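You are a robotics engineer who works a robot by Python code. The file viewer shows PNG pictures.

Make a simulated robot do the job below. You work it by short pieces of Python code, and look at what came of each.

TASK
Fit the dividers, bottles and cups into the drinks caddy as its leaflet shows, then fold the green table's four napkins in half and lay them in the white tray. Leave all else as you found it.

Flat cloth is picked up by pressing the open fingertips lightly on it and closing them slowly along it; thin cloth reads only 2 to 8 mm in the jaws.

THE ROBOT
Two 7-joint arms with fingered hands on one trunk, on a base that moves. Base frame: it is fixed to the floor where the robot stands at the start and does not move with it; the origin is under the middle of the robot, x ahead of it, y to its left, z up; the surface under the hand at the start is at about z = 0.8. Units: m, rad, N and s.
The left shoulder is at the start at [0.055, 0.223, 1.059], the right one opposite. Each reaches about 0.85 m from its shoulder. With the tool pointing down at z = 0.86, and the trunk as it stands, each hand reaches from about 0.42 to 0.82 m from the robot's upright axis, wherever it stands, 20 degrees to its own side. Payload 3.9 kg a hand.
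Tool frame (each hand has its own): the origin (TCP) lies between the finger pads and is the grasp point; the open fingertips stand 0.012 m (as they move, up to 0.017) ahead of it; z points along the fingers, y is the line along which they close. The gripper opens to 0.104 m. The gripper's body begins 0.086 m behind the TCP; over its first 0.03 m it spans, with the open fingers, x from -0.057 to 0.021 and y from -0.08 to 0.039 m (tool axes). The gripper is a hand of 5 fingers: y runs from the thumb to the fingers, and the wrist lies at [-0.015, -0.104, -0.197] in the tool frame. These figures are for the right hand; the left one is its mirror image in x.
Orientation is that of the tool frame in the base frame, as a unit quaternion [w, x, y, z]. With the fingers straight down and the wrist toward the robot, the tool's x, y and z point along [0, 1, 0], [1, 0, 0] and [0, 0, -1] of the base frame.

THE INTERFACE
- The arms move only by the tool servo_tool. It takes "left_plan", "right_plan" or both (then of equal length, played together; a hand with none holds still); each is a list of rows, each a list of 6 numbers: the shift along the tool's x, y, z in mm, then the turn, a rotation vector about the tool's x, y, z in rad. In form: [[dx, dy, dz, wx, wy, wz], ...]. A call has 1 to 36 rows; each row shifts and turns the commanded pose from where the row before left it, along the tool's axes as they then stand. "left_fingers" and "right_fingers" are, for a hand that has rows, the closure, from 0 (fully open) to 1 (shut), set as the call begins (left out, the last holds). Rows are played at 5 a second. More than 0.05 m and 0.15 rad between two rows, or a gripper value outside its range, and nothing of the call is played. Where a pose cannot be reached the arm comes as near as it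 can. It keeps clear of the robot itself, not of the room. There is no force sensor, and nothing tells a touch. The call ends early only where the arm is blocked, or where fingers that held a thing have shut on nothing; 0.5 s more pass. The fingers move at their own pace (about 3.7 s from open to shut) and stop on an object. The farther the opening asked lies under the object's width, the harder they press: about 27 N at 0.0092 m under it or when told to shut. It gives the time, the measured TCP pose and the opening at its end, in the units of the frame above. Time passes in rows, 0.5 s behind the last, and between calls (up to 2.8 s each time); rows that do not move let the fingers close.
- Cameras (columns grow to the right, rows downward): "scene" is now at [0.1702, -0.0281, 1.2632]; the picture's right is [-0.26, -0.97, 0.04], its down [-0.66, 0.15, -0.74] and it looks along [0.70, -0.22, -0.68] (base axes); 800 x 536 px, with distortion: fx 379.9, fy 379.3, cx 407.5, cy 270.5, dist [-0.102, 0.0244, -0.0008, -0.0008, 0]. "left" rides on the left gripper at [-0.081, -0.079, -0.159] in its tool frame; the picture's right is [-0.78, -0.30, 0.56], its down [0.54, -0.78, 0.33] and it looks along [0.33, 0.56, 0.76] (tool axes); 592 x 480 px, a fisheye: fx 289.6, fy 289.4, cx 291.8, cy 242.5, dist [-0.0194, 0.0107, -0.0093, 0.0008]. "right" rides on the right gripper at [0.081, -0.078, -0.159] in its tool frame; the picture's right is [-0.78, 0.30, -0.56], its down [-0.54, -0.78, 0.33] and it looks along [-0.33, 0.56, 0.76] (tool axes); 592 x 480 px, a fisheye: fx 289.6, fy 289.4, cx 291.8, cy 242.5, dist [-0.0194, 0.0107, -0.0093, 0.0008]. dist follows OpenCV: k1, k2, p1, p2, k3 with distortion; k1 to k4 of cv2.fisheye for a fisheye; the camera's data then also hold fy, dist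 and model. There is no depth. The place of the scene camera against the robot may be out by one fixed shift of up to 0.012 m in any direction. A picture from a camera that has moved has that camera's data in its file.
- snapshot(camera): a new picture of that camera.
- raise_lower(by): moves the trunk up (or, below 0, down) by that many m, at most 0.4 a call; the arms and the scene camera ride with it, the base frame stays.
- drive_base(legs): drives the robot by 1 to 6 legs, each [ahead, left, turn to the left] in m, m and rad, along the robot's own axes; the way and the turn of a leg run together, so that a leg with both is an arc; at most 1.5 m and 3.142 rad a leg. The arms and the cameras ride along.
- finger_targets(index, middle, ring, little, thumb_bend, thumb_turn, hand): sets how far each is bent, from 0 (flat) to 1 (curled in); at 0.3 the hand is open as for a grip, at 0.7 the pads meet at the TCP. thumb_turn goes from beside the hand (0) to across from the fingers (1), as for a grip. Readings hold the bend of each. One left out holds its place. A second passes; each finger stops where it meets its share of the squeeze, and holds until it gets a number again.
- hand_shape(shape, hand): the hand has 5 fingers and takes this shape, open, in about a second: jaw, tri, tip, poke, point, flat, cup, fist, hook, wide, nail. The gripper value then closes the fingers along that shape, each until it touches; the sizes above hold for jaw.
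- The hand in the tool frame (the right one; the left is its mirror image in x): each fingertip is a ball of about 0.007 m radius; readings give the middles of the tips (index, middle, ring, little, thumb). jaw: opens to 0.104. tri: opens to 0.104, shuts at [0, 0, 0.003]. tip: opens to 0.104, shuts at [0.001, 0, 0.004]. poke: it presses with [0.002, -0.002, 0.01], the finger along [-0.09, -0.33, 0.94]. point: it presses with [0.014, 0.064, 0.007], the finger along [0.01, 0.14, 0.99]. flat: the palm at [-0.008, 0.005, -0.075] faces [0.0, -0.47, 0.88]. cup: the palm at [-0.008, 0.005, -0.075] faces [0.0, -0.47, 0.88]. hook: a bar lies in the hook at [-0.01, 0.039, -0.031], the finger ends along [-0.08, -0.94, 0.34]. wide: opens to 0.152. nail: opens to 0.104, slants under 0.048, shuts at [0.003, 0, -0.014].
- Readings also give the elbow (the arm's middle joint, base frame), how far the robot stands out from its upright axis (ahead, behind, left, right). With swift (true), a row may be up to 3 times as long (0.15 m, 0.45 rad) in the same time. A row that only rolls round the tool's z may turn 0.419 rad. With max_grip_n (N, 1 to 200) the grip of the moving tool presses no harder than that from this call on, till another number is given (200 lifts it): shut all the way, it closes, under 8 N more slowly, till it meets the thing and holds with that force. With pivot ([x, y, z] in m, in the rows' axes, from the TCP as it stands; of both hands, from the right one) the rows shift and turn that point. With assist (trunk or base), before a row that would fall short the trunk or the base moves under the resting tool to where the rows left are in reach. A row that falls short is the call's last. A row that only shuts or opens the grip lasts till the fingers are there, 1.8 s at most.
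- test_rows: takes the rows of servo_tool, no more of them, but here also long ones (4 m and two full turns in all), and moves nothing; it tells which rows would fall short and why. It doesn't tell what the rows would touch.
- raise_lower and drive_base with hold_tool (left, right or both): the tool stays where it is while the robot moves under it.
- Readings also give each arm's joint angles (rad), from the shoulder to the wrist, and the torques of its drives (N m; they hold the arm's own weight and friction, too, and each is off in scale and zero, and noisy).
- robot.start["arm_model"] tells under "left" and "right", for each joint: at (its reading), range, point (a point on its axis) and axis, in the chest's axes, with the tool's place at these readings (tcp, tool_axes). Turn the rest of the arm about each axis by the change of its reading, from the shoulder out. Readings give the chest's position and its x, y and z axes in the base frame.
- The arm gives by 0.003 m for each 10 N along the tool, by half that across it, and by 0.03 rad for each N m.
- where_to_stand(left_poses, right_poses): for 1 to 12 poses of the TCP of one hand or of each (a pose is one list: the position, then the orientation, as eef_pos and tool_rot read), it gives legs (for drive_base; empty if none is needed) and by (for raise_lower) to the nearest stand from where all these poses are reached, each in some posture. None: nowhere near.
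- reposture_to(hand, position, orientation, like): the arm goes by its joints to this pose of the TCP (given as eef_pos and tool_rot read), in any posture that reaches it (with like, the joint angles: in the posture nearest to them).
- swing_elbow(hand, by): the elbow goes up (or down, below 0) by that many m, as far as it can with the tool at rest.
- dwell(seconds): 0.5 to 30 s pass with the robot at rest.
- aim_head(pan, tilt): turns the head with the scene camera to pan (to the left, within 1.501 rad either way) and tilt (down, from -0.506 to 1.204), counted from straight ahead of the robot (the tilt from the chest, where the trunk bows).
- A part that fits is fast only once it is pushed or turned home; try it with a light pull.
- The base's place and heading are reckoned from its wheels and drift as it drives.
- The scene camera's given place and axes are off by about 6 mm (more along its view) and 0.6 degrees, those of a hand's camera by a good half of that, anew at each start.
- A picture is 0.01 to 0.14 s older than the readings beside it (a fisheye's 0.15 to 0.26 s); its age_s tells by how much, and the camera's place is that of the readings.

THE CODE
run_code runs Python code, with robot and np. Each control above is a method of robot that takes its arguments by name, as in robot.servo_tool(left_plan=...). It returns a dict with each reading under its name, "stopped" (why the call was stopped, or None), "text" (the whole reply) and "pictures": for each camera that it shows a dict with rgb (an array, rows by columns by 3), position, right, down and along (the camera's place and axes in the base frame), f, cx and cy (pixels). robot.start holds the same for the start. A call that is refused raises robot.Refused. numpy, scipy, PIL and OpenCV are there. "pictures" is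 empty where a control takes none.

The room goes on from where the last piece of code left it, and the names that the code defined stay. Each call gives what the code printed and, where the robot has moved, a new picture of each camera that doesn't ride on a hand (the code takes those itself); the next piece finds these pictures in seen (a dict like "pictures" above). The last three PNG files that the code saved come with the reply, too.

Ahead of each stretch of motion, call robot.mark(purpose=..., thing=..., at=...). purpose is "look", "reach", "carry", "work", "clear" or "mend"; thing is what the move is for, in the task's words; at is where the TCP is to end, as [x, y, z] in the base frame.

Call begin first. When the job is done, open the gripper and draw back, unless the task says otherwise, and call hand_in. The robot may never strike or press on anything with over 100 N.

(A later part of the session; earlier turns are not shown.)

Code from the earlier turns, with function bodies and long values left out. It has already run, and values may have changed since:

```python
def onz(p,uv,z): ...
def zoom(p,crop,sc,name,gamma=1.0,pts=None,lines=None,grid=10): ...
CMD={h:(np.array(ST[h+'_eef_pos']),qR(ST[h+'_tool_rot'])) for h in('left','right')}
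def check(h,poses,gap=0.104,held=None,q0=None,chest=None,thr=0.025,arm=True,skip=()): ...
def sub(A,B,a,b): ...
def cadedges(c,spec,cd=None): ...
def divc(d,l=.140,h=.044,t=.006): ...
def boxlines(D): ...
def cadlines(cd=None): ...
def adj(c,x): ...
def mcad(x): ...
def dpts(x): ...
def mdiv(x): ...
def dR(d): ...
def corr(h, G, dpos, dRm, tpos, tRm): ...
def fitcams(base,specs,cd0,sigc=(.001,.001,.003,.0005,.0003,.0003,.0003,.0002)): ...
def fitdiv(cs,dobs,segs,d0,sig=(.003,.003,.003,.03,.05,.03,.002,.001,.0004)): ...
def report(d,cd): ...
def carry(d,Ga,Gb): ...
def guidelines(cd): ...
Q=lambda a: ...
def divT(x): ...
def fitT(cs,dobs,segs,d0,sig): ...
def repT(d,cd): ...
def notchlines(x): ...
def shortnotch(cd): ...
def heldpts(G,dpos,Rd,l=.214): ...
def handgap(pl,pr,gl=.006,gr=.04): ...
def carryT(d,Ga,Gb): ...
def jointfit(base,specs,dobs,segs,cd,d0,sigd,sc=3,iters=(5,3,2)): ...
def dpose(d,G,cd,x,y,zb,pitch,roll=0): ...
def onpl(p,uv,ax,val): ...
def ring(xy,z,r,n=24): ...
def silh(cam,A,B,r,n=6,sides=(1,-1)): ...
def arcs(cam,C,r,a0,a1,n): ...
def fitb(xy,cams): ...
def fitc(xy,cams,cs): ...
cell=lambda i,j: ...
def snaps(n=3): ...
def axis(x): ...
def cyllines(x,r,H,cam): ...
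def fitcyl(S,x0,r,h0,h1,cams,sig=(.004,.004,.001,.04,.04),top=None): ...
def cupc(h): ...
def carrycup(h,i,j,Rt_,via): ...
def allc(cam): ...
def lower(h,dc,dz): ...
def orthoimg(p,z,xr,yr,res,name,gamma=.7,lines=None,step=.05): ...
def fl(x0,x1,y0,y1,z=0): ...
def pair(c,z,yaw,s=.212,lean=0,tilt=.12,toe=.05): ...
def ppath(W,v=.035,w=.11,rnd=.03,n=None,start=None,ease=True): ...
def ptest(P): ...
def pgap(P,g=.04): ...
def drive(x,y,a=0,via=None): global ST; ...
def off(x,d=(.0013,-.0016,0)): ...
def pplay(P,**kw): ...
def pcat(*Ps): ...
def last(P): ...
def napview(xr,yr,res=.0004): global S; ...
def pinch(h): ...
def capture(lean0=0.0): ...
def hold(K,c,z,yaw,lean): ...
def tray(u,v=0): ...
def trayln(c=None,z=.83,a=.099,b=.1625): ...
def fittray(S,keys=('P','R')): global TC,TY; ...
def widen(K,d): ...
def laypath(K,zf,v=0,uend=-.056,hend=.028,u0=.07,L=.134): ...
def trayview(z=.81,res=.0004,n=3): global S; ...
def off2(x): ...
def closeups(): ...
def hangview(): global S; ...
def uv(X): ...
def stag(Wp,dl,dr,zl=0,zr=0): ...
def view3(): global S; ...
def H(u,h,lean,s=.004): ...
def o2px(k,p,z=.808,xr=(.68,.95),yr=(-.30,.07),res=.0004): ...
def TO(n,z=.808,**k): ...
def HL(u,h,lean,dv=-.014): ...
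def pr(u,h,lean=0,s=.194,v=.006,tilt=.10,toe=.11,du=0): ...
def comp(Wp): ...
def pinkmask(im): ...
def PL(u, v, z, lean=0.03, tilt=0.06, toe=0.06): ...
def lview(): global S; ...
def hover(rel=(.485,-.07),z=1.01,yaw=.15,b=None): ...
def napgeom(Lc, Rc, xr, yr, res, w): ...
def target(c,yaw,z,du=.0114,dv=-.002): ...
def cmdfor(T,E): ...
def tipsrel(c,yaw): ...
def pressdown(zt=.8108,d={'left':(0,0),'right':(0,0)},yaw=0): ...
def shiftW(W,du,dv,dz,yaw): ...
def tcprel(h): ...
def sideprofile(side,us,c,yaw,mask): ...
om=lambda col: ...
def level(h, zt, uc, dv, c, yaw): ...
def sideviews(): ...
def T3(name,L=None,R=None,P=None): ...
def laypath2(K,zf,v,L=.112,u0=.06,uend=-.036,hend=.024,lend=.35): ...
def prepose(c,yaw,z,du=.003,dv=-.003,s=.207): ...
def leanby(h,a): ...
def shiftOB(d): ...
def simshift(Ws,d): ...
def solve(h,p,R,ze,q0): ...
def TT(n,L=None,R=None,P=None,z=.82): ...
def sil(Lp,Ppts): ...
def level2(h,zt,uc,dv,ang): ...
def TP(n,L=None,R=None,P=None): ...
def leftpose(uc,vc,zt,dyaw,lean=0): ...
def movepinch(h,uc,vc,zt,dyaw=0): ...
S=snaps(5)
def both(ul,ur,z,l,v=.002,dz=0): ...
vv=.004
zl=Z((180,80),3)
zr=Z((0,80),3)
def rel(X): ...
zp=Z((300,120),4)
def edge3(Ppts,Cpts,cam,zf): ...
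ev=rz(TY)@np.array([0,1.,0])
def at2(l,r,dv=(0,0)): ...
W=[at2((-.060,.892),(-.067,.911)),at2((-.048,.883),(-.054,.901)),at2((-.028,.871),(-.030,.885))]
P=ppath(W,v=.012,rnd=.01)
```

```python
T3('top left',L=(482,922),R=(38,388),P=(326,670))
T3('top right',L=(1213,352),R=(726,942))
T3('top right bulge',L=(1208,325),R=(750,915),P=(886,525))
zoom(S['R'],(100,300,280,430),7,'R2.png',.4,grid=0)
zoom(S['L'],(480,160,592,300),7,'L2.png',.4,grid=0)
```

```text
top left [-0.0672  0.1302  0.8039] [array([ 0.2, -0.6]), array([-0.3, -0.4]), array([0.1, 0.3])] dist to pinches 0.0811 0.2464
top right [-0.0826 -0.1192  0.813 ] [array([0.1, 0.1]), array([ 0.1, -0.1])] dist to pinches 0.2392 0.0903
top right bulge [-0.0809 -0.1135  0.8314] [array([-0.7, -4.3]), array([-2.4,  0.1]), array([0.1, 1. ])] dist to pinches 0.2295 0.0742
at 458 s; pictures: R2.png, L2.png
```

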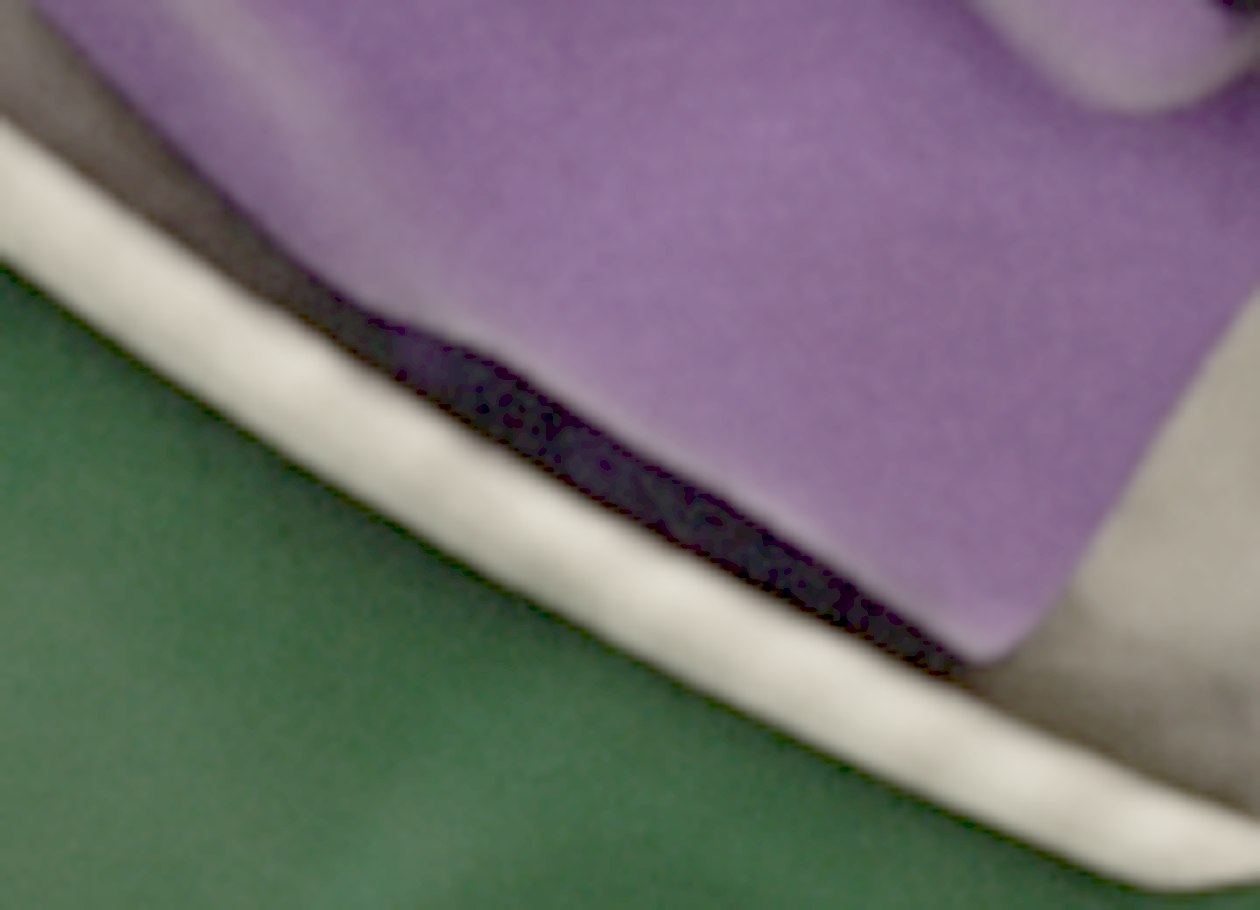

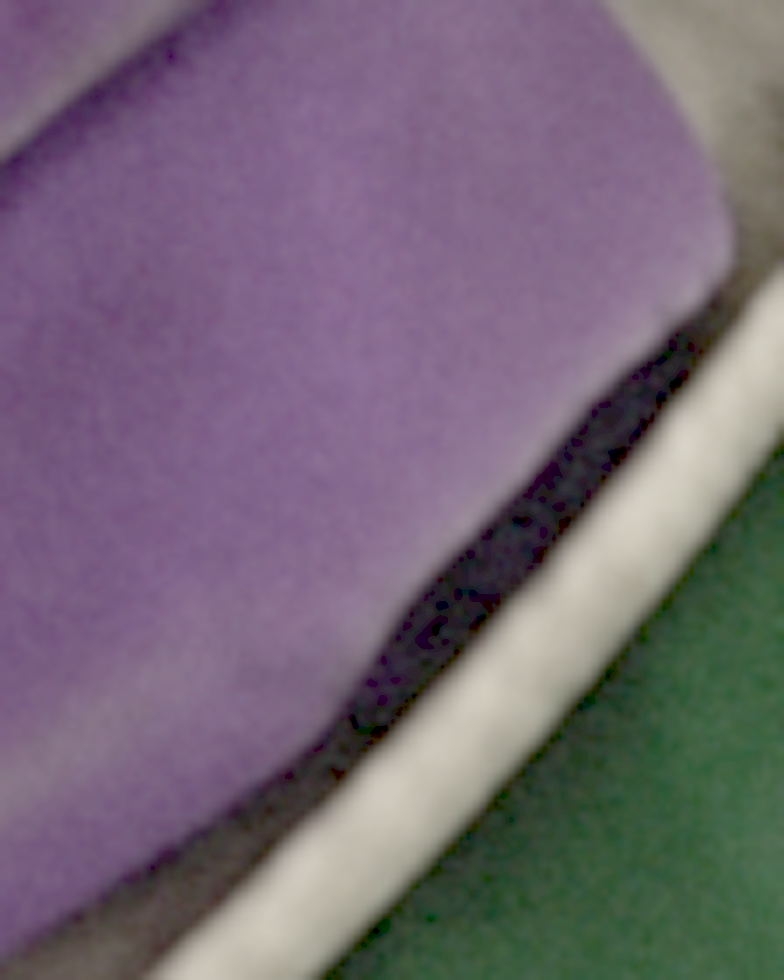

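```python
W=[at2((-.012,.862),(-.006,.877)),at2((.004,.849),(.014,.857)),at2((.011,.839),(.022,.839))]
P=ppath(W,v=.014,rnd=.01)
print(len(P['left']))
robot.mark(purpose='carry',thing='purple napkin',at=[float(x) for x in P['right'][-1][0]])
r=pplay(P)
for h in ('left','right'): print(h,uv(pinch(h)))
```

```text
8
left pos [0.8303 0.0249 0.8438] err mm [-0.7 -1.   0.6] rot err [ 0.004 -0.001  0.001] gap 0.0 elbow [0.543, 0.306, 1.071] 
   q [1.803, 0.148, -1.824, 1.363, 0.73, -1.15, 1.571] tq [18.76, 1.23, 4.26, -1.13, -0.98, -0.48, -0.29]
right pos [ 0.8735 -0.1765  0.8397] err mm [-0.4  0.7  0.4] rot err [ 0.004  0.003 -0.004] gap 0.003 elbow [0.48, -0.352, 1.136] 
   q [-1.049, 2.512, 0.761, 1.353, 1.325, -0.229, 0.852] tq [17.83, 0.58, 5.46, -3.64, -0.47, 0.27, 0.0]
left [0.0107 0.1065 0.8387]
right [ 0.0217 -0.1001  0.8392]
at 460 s; pictures: scene
```

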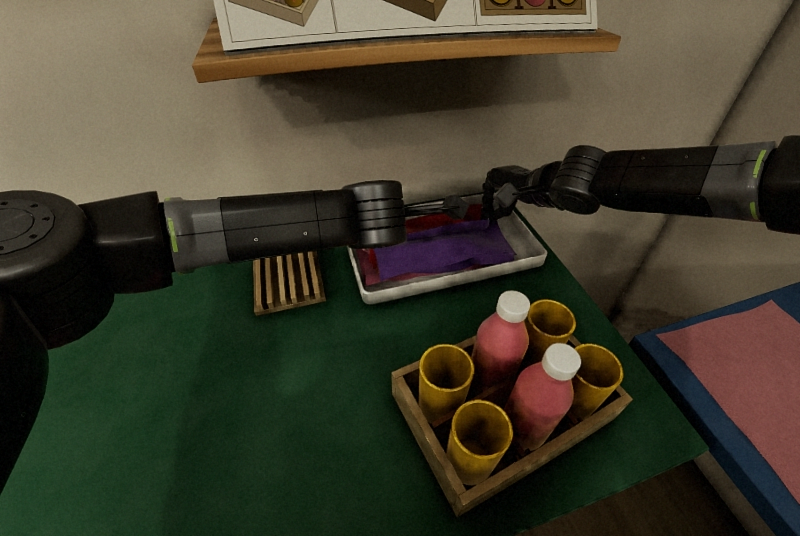

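```python
view3()
```

```text
at 460 s; pictures: L.png, R.png, P.png
```

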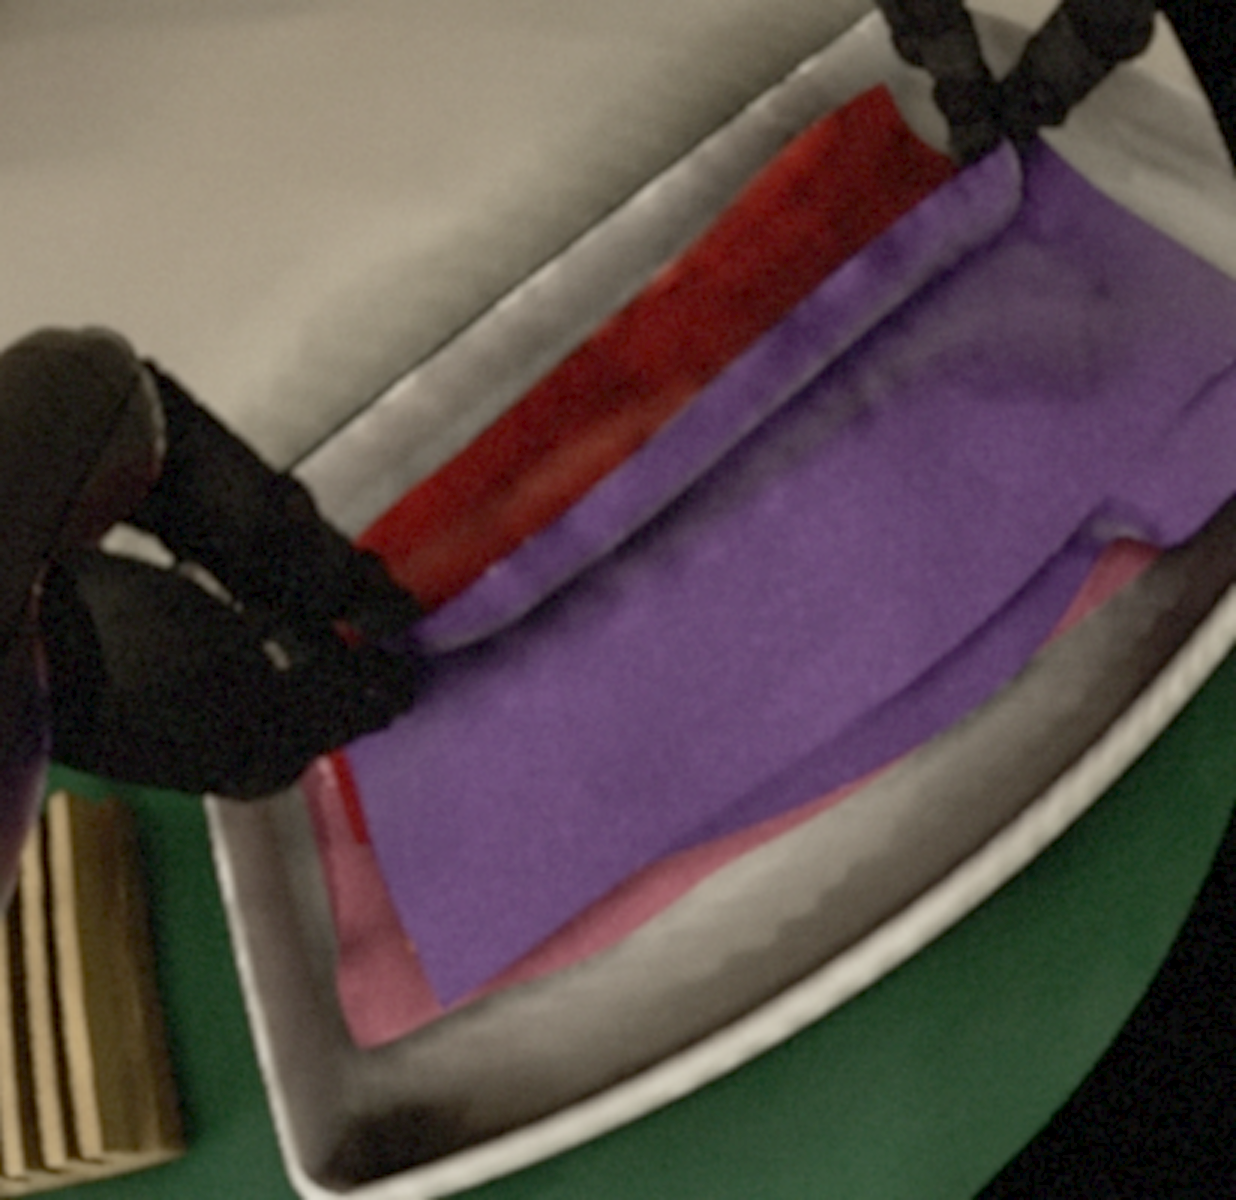

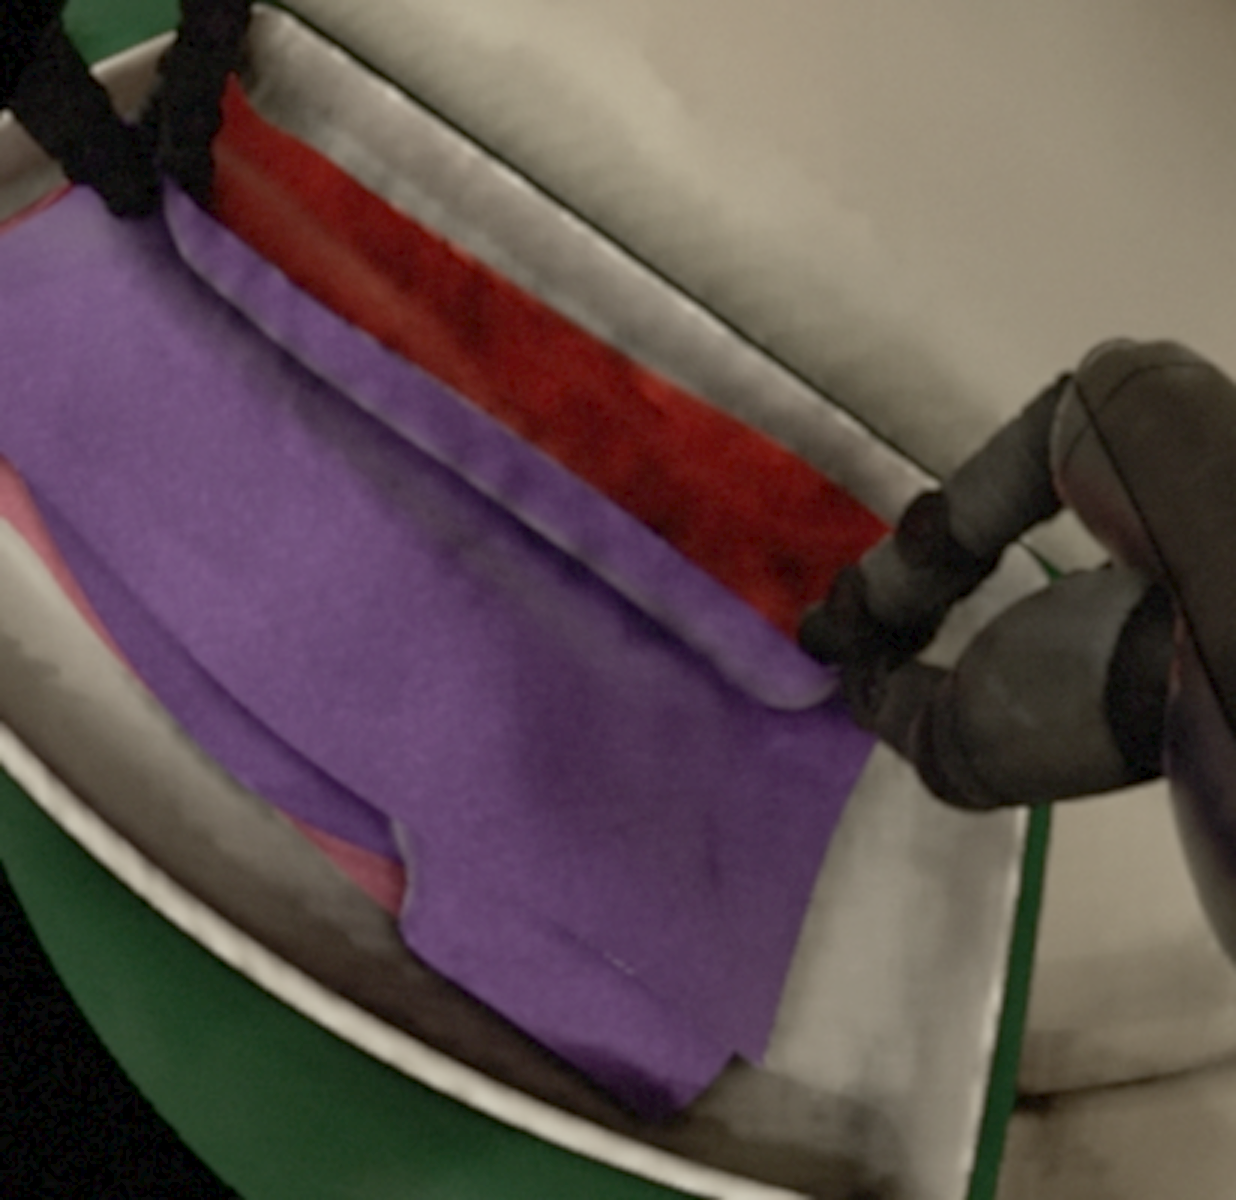

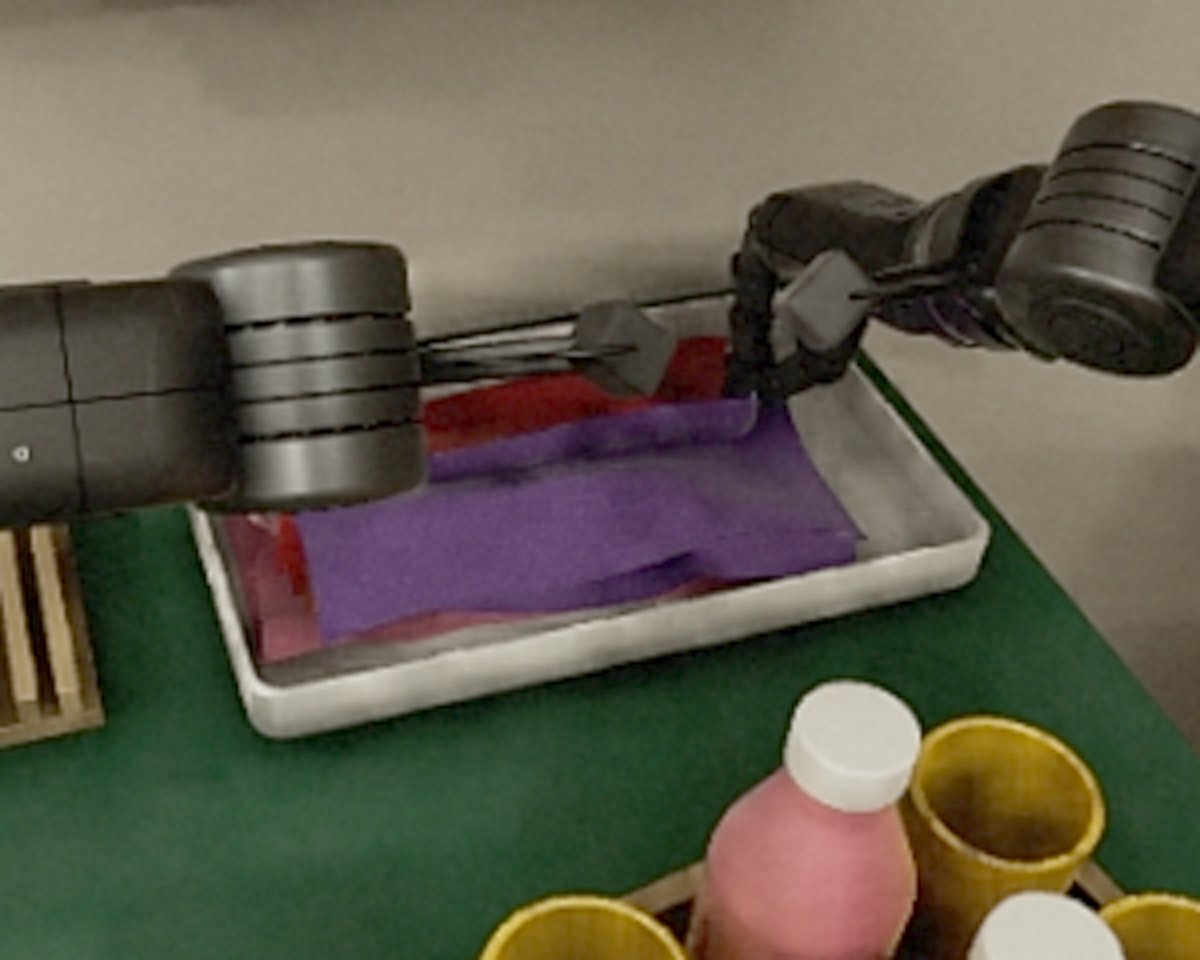

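```python
T3('top left',L=(445,1008),P=(323,644))
T3('top right',R=(765,1065),P=(866,540))
for q in [(665,1122),(700,1092),(735,1055),(408,945)]:
    print(q,[np.round(uv(np.array(onz(S['R'],zr(*q),z)).reshape(-1)[:3]),3) for z in (.804,.81,.816,.822)])
zoom(S['R'],(110,320,290,480),7,'R2.png',.45,grid=0)
zoom(S['P'],(440,215,540,280),12,'P2.png',.5,grid=0)
```

```text
top left [-0.0594  0.1296  0.8118] [array([0.2, 0.1]), array([-0.1, -0.1])] dist to pinches 0.0786 0.2451
top right [-0.0688 -0.115   0.8142] [array([-1.5, -0.9]), array([ 0.6, -0.2])] dist to pinches 0.2366 0.0951
(665, 1122) [array([-0.087, -0.104,  0.804]), array([-0.087, -0.101,  0.81 ]), array([-0.088, -0.099,  0.816]), array([-0.089, -0.096,  0.822])]
(700, 1092) [array([-0.078, -0.109,  0.804]), array([-0.079, -0.106,  0.81 ]), array([-0.08 , -0.104,  0.816]), array([-0.081, -0.101,  0.822])]
(735, 1055) [array([-0.067, -0.114,  0.804]), array([-0.068, -0.111,  0.81 ]), array([-0.07 , -0.108,  0.816]), array([-0.071, -0.105,  0.822])]
(408, 945) [array([-0.077, -0.045,  0.804]), array([-0.078, -0.044,  0.81 ]), array([-0.079, -0.044,  0.816]), array([-0.08 , -0.044,  0.822])]
at 460 s; pictures: R2.png, P2.png
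```

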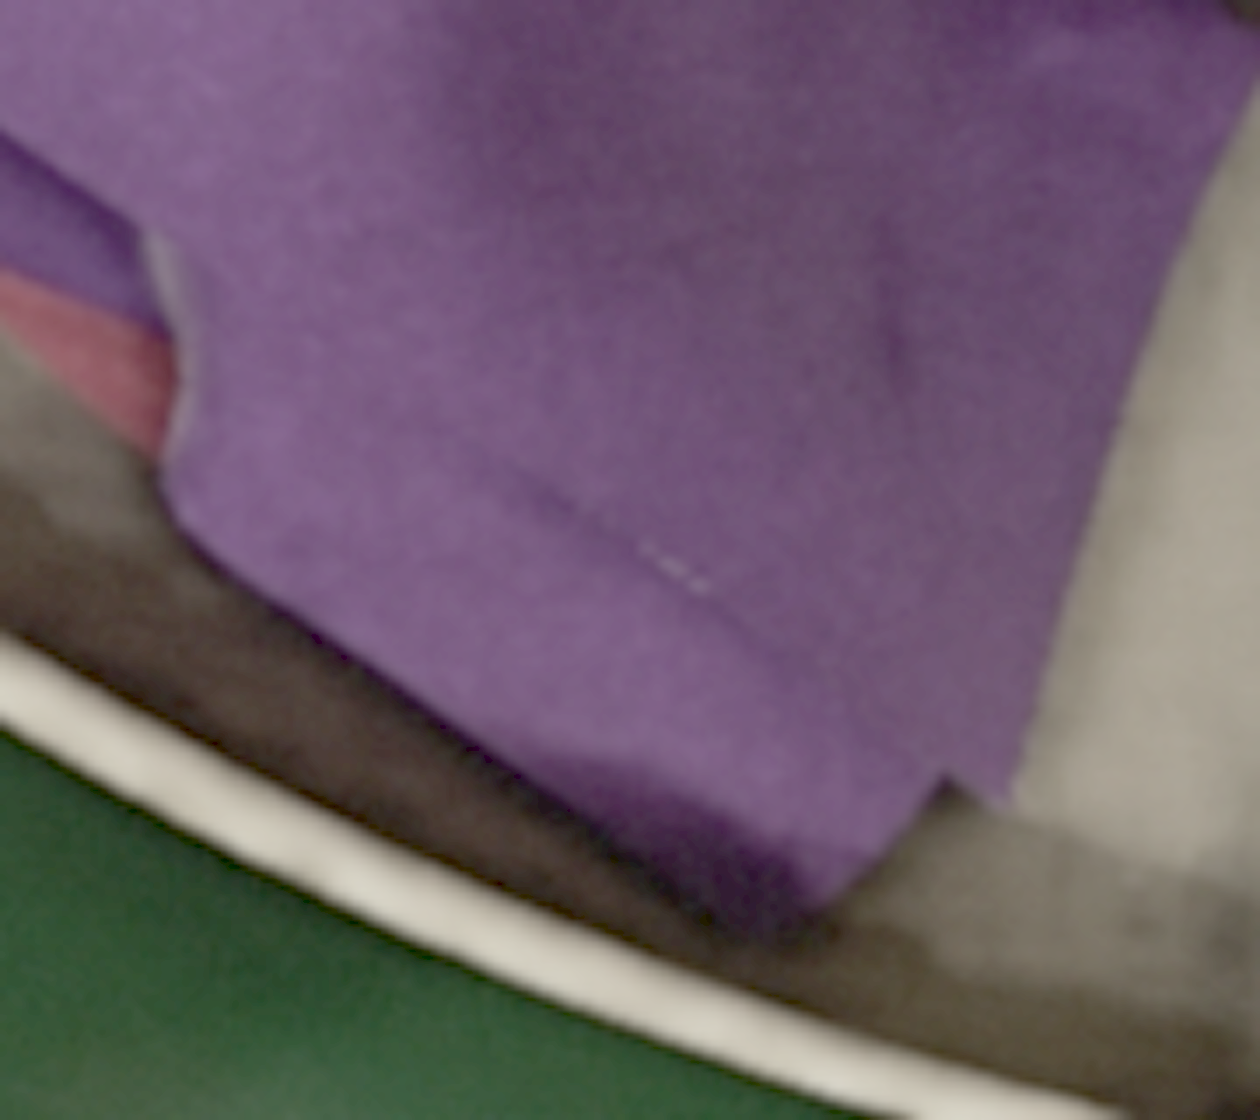

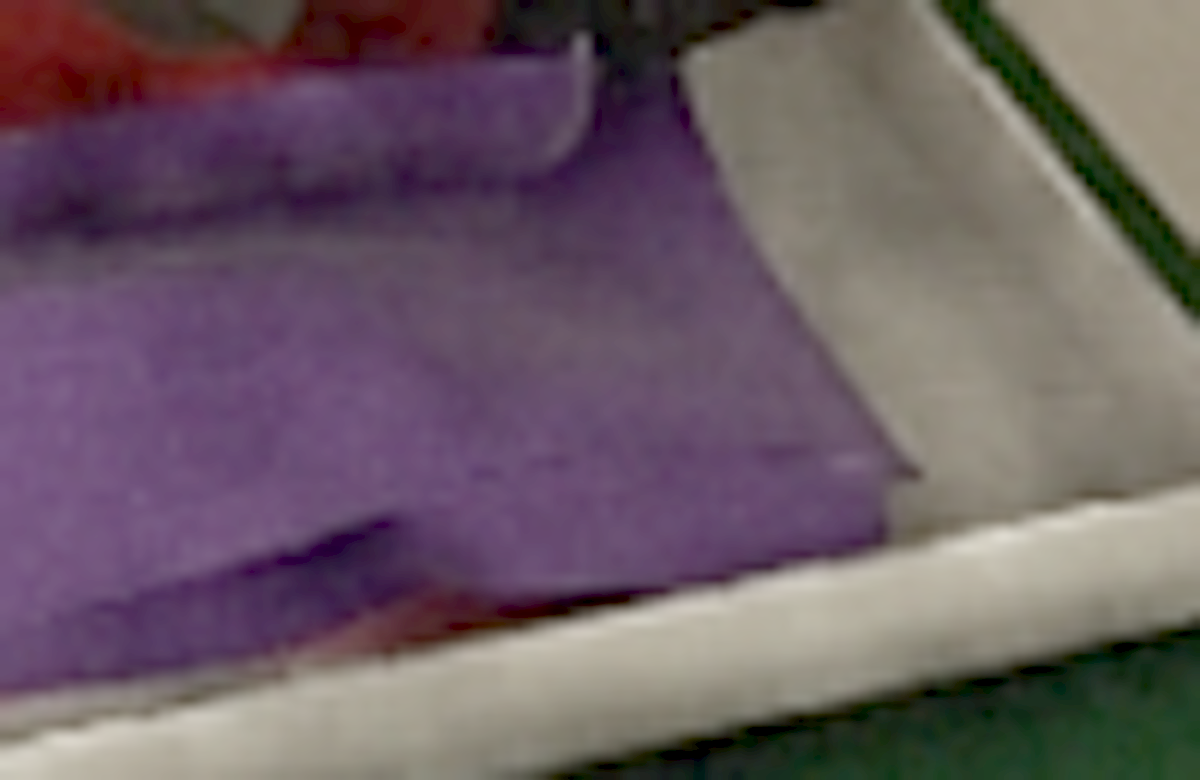

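```python
W=[at2((.017,.846),(.028,.846)),at2((.033,.848),(.042,.847)),at2((.048,.851),(.053,.850)),both(.051,.054,.876,.36,vv)]
P=ppath(W,v=.012,rnd=.008)
print(len(P['left']))
print(ptest(P))
for h in P: print(h,check(h,P[h],gap=0.022,thr=0.03))
```

```text
8
every row is in reach
left fingertips at the last pose, as now bent (base frame): [[0.874, 0.022, 0.879], [0.871, 0.041, 0.878], [0.842, 0.057, 0.94], [0.839, 0.069, 0.945], [0.861, 0.03, 0.874]]
right fingertips at the last pose, as now bent (base frame): [[0.904, -0.162, 0.874], [0.92, -0.176, 0.88], [0.887, -0.204, 0.936], [0.887, -0.217, 0.939], [0.904, -0.175, 0.875]]
left 8 rows; close: {('table', 'thumb'): (0.0285, 0), ('tray', 'fing'): (0.0244, 0)} ik err 0.0000 q [ 1.83  0.13 -1.82  1.24  0.72 -1.08  1.5 ] elbow [0.5449 0.2983 1.0811]
left [ 1.8346  0.1269 -1.8152  1.2386  0.7198 -1.0802  1.4981]
right 8 rows; close: {('table', 'thumb'): (0.0245, 0), ('tray', 'fing'): (0.0271, 0)} ik err 0.0014 q [-1.09  2.52  0.88  1.25  1.41 -0.25  0.69] elbow [ 0.4877 -0.3473  1.1261]
right [-1.0934  2.5245  0.885   1.2459  1.4141 -0.248   0.6897]
at 460 s; pictures: scene
```

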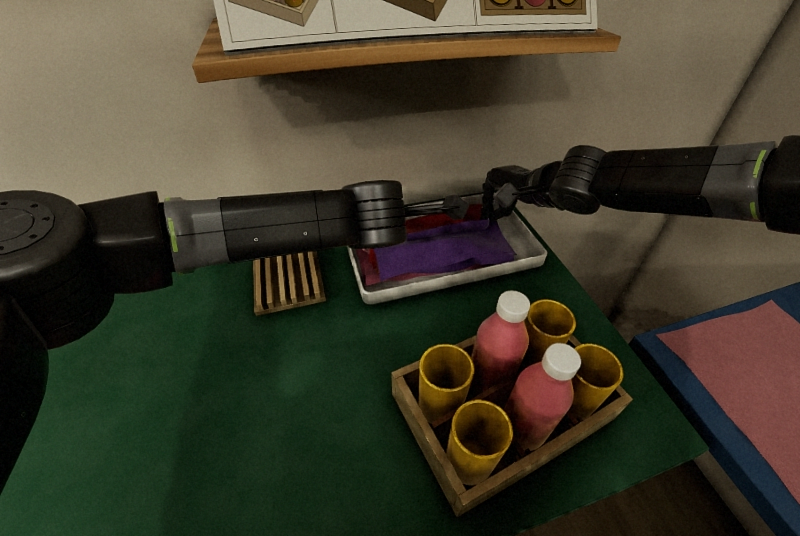

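```python
robot.mark(purpose='clear',thing='purple napkin',at=[float(x) for x in CMD['right'][0]])
try:
    r=pplay({h:[CMD[h]] for h in CMD},lf=.79,rf=.79,max_grip_n=14)
except RuntimeError as e: print('RE',e)
for h in ('left','right'): print(h,uv(pinch(h)))
```

```text
left pos [0.8304 0.0253 0.8435] err mm [-0.6 -0.6  0.3] rot err [ 0.004 -0.001  0.001] gap 0.0209 elbow [0.543, 0.306, 1.071] 
   q [1.803, 0.148, -1.826, 1.363, 0.73, -1.15, 1.571] tq [19.54, 0.03, 4.72, -0.8, -1.02, -0.06, -0.16]
right pos [ 0.8735 -0.1772  0.8397] err mm [-0.4  0.   0.4] rot err [ 0.004  0.003 -0.004] gap 0.0229 elbow [0.48, -0.352, 1.136] 
   q [-1.049, 2.512, 0.759, 1.353, 1.326, -0.229, 0.85] tq [18.28, 2.59, 6.09, -3.08, -0.23, 0.72, 0.07]
left [0.0147 0.1075 0.8399]
right [ 0.0187 -0.0989  0.8364]
at 461 s; pictures: scene
```

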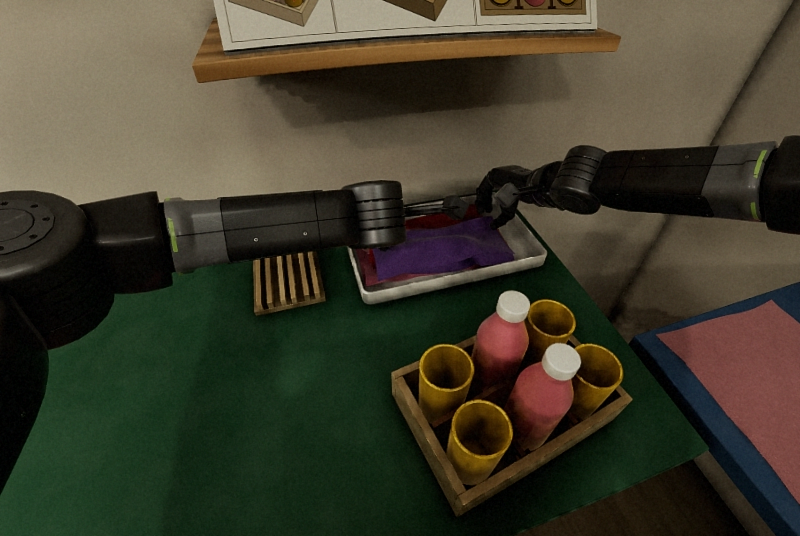

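```python
view3()
```

```text
at 461 s; pictures: L.png, R.png, P.png
```

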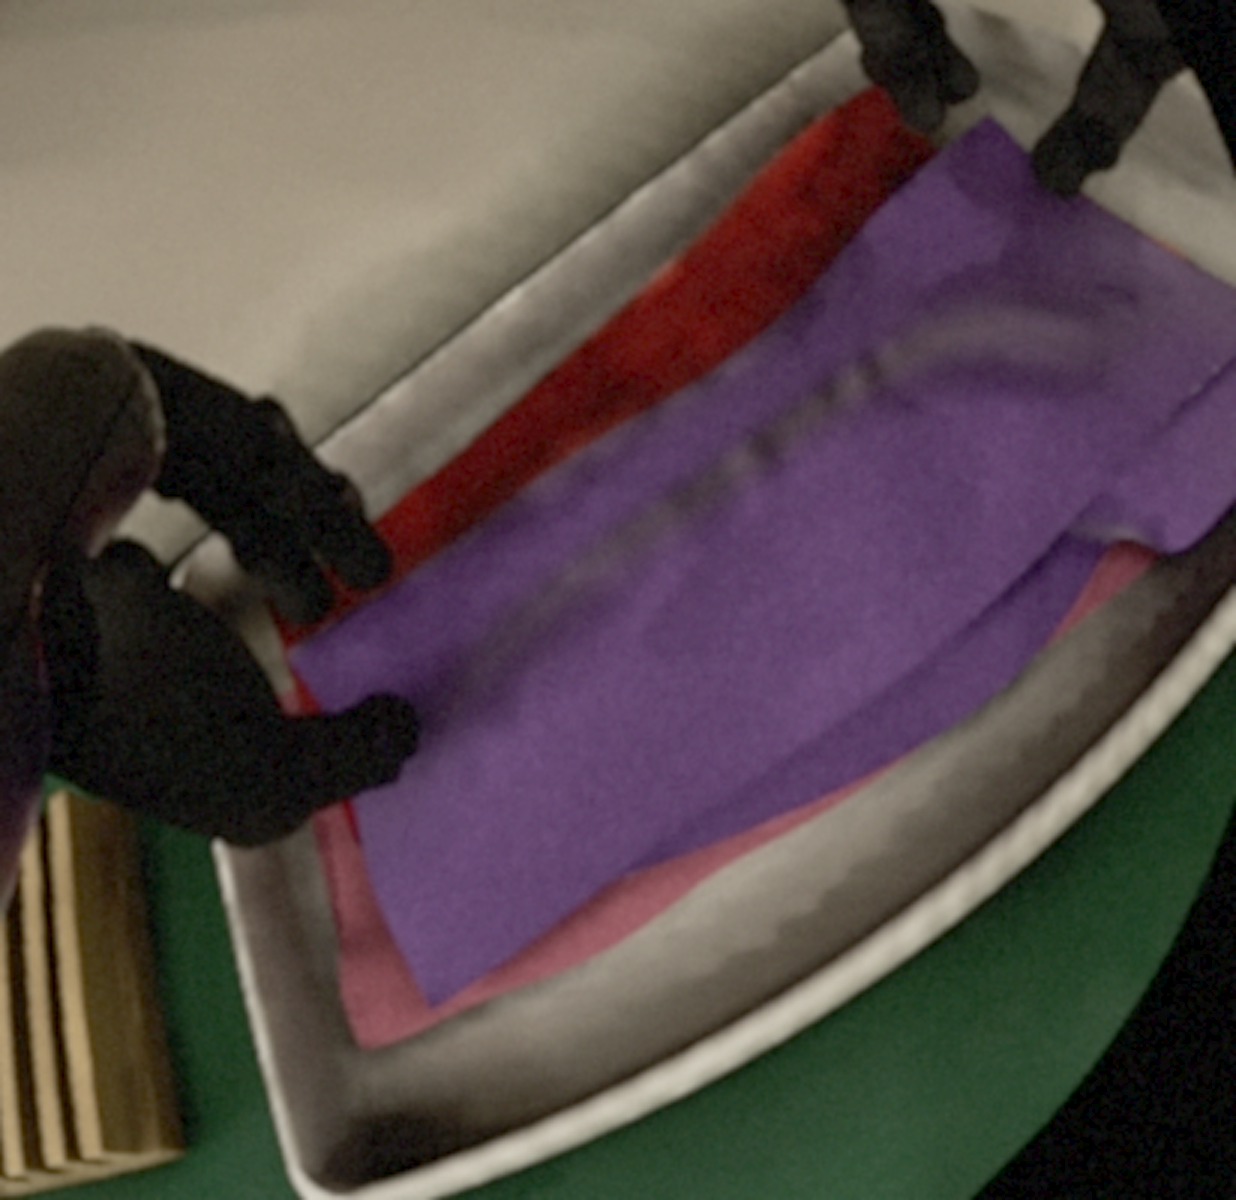

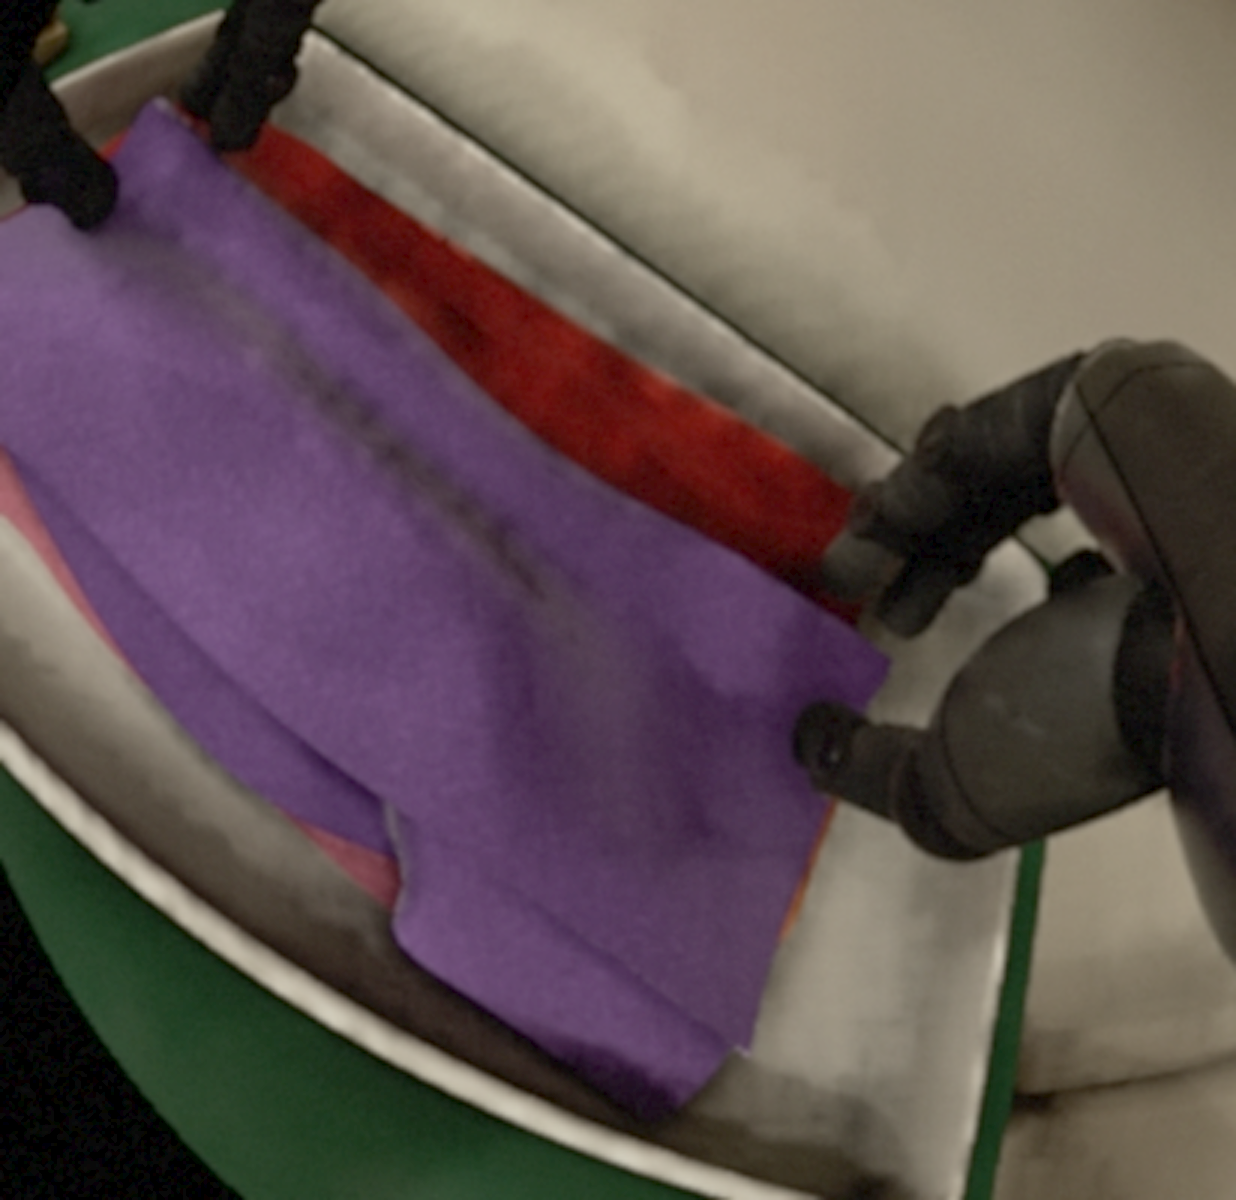

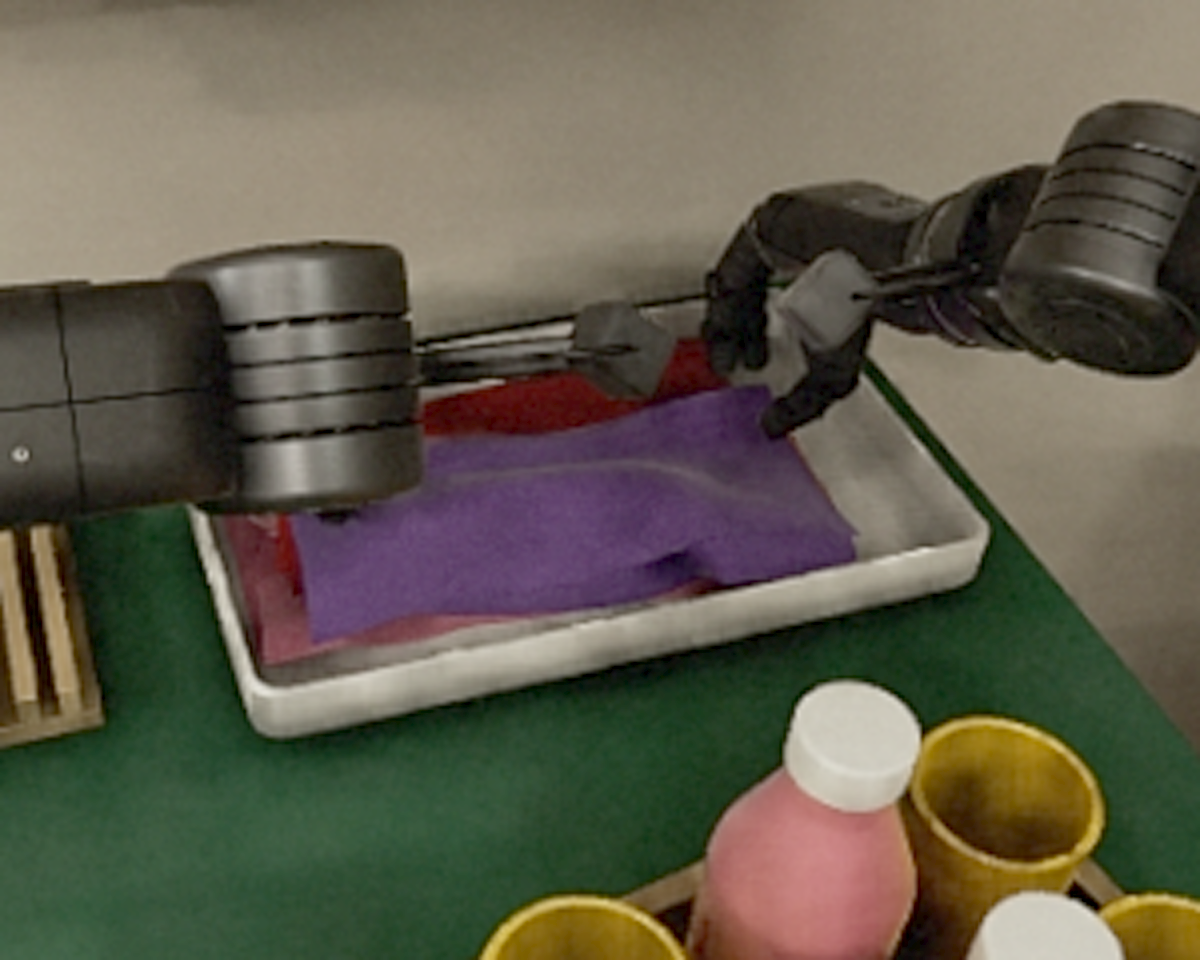

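```python
def spread(W,d):
    return {'left':(W['left'][0]+ev*d,W['left'][1]),'right':(W['right'][0]-ev*d,W['right'][1])}
W=[at2((.011,.875),(.020,.875)),both(-.03,-.03,.925,.34,vv),spread(both(-.11,-.11,.985,.42,vv),.01),spread(both(-.19,-.19,1.05,.5,vv),.03)]
P=ppath(W,v=.03,rnd=.025)
print(len(P['left']))
print(ptest(P))
for h in P:
    check(h,P[h][:3],gap=0.05,thr=0.05); check(h,P[h][3:],gap=0.104,thr=0.06)
print([np.round(uv(p[0]),3) for p in P['right']])
```

```text
13
every row is in reach
left fingertips at the last pose, as now bent (base frame): [[0.644, 0.008, 1.061], [0.644, 0.025, 1.061], [0.593, 0.04, 1.102], [0.589, 0.051, 1.107], [0.611, 0.016, 1.044]]
right fingertips at the last pose, as now bent (base frame): [[0.686, -0.233, 1.055], [0.691, -0.25, 1.055], [0.648, -0.28, 1.095], [0.647, -0.292, 1.101], [0.656, -0.251, 1.038]]
left 3 rows; close: {('table', 'fing'): (0.0487, 0), ('table', 'thumb'): (0.0325, 0), ('tray', 'fing'): (0.0341, 0), ('tray', 'thumb'): (0.0396, 0)} ik err 0.0000 q [ 1.89  0.17 -1.78  1.45  0.79 -1.23  1.55] elbow [0.5414 0.3128 1.1009]
left 10 rows; close: {} ik err 0.0000 q [ 2.24  0.2  -1.56  2.07  0.97 -1.78  1.82] elbow [0.5031 0.3202 1.2113]
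right 3 rows; close: {('table', 'fing'): (0.0448, 0), ('table', 'thumb'): (0.0289, 0), ('tray', 'fing'): (0.0364, 0), ('tray', 'thumb'): (0.0497, 0)} ik err 0.0001 q [-0.92  2.43  0.77  1.48  1.35 -0.3   0.81] elbow [ 0.4562 -0.3728  1.1609]
right 10 rows; close: {('tray', 'thumb'): (0.0577, 0), ('shelf', 'fing'): (0.0595, 7)} ik err 0.0000 q [-0.29  1.72  0.81  2.15  1.32 -0.76  0.63] elbow [ 0.2625 -0.4927  1.1047]
[array([ 0.018, -0.099,  0.85 ]), array([ 0.015, -0.099,  0.872]), array([-0.002, -0.099,  0.894]), array([-0.021, -0.099,  0.914]), array([-0.042, -0.1  ,  0.932]), array([-0.064, -0.103,  0.949]), array([-0.086, -0.106,  0.965]), array([-0.108, -0.109,  0.982]), array([-0.13 , -0.113,  0.999]), array([-0.151, -0.119,  1.016]), array([-0.172, -0.124,  1.033]), array([-0.186, -0.127,  1.044]), array([-0.193, -0.129,  1.05 ])]
at 461 s; pictures: scene
```

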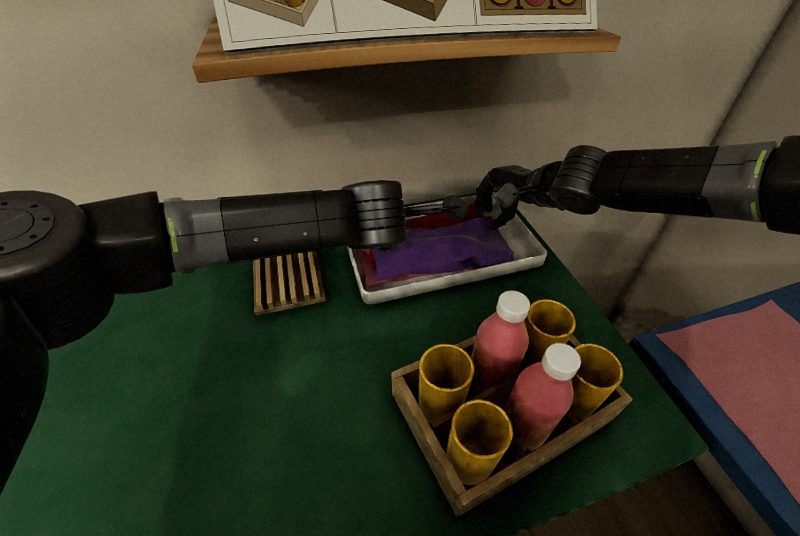

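```python
robot.mark(purpose='clear',thing='purple napkin',at=[float(x) for x in P['right'][-1][0]])
r=pplay(P,lf=0.,rf=0.)
```

```text
left pos [0.6263 0.0167 1.0551] err mm [-0.5 -0.7  0.3] rot err [ 0.007  0.004 -0.004] gap 0.1009 elbow [0.499, 0.322, 1.216] 
   q [2.251, 0.201, -1.573, 2.07, 0.981, -1.768, 1.822] tq [14.35, 1.24, 3.68, -2.76, -1.13, -0.42, -0.14]
right pos [ 0.671  -0.2464  1.0508] err mm [-0.1  0.2  0.9] rot err [-0.001  0.001 -0.004] gap 0.0966 elbow [0.26, -0.491, 1.114] 
   q [-0.234, 1.744, 0.742, 2.154, 1.314, -0.747, 0.651] tq [7.32, 10.03, 6.75, -1.97, -0.52, 0.9, 0.07]
at 465 s; pictures: scene
```

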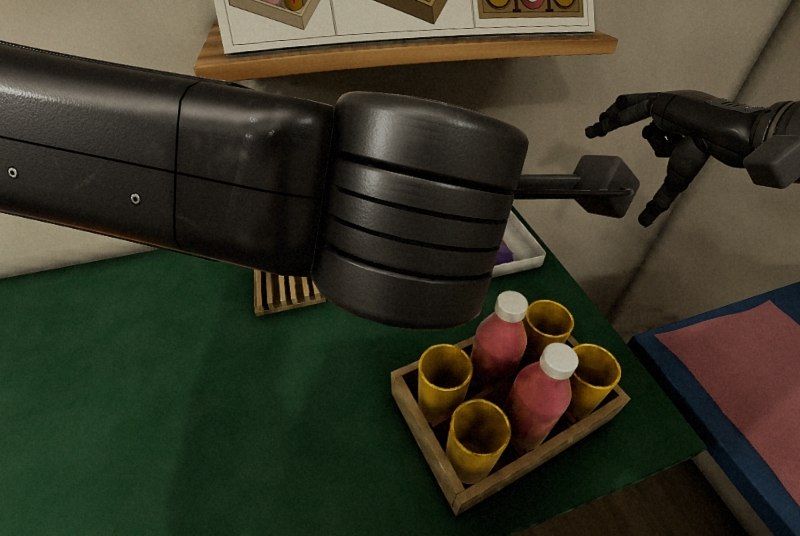

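```python
snaps()
zoom(S['P'],(330,170,650,530),3,'P.png',.6,grid=0)
zoom(S['L'],(0,0,592,480),2,'L.png',.6,grid=0)
zoom(S['R'],(0,0,592,480),2,'R.png',.6,grid=0)
```

```text
at 466 s; pictures: P.png, L.png, R.png
```

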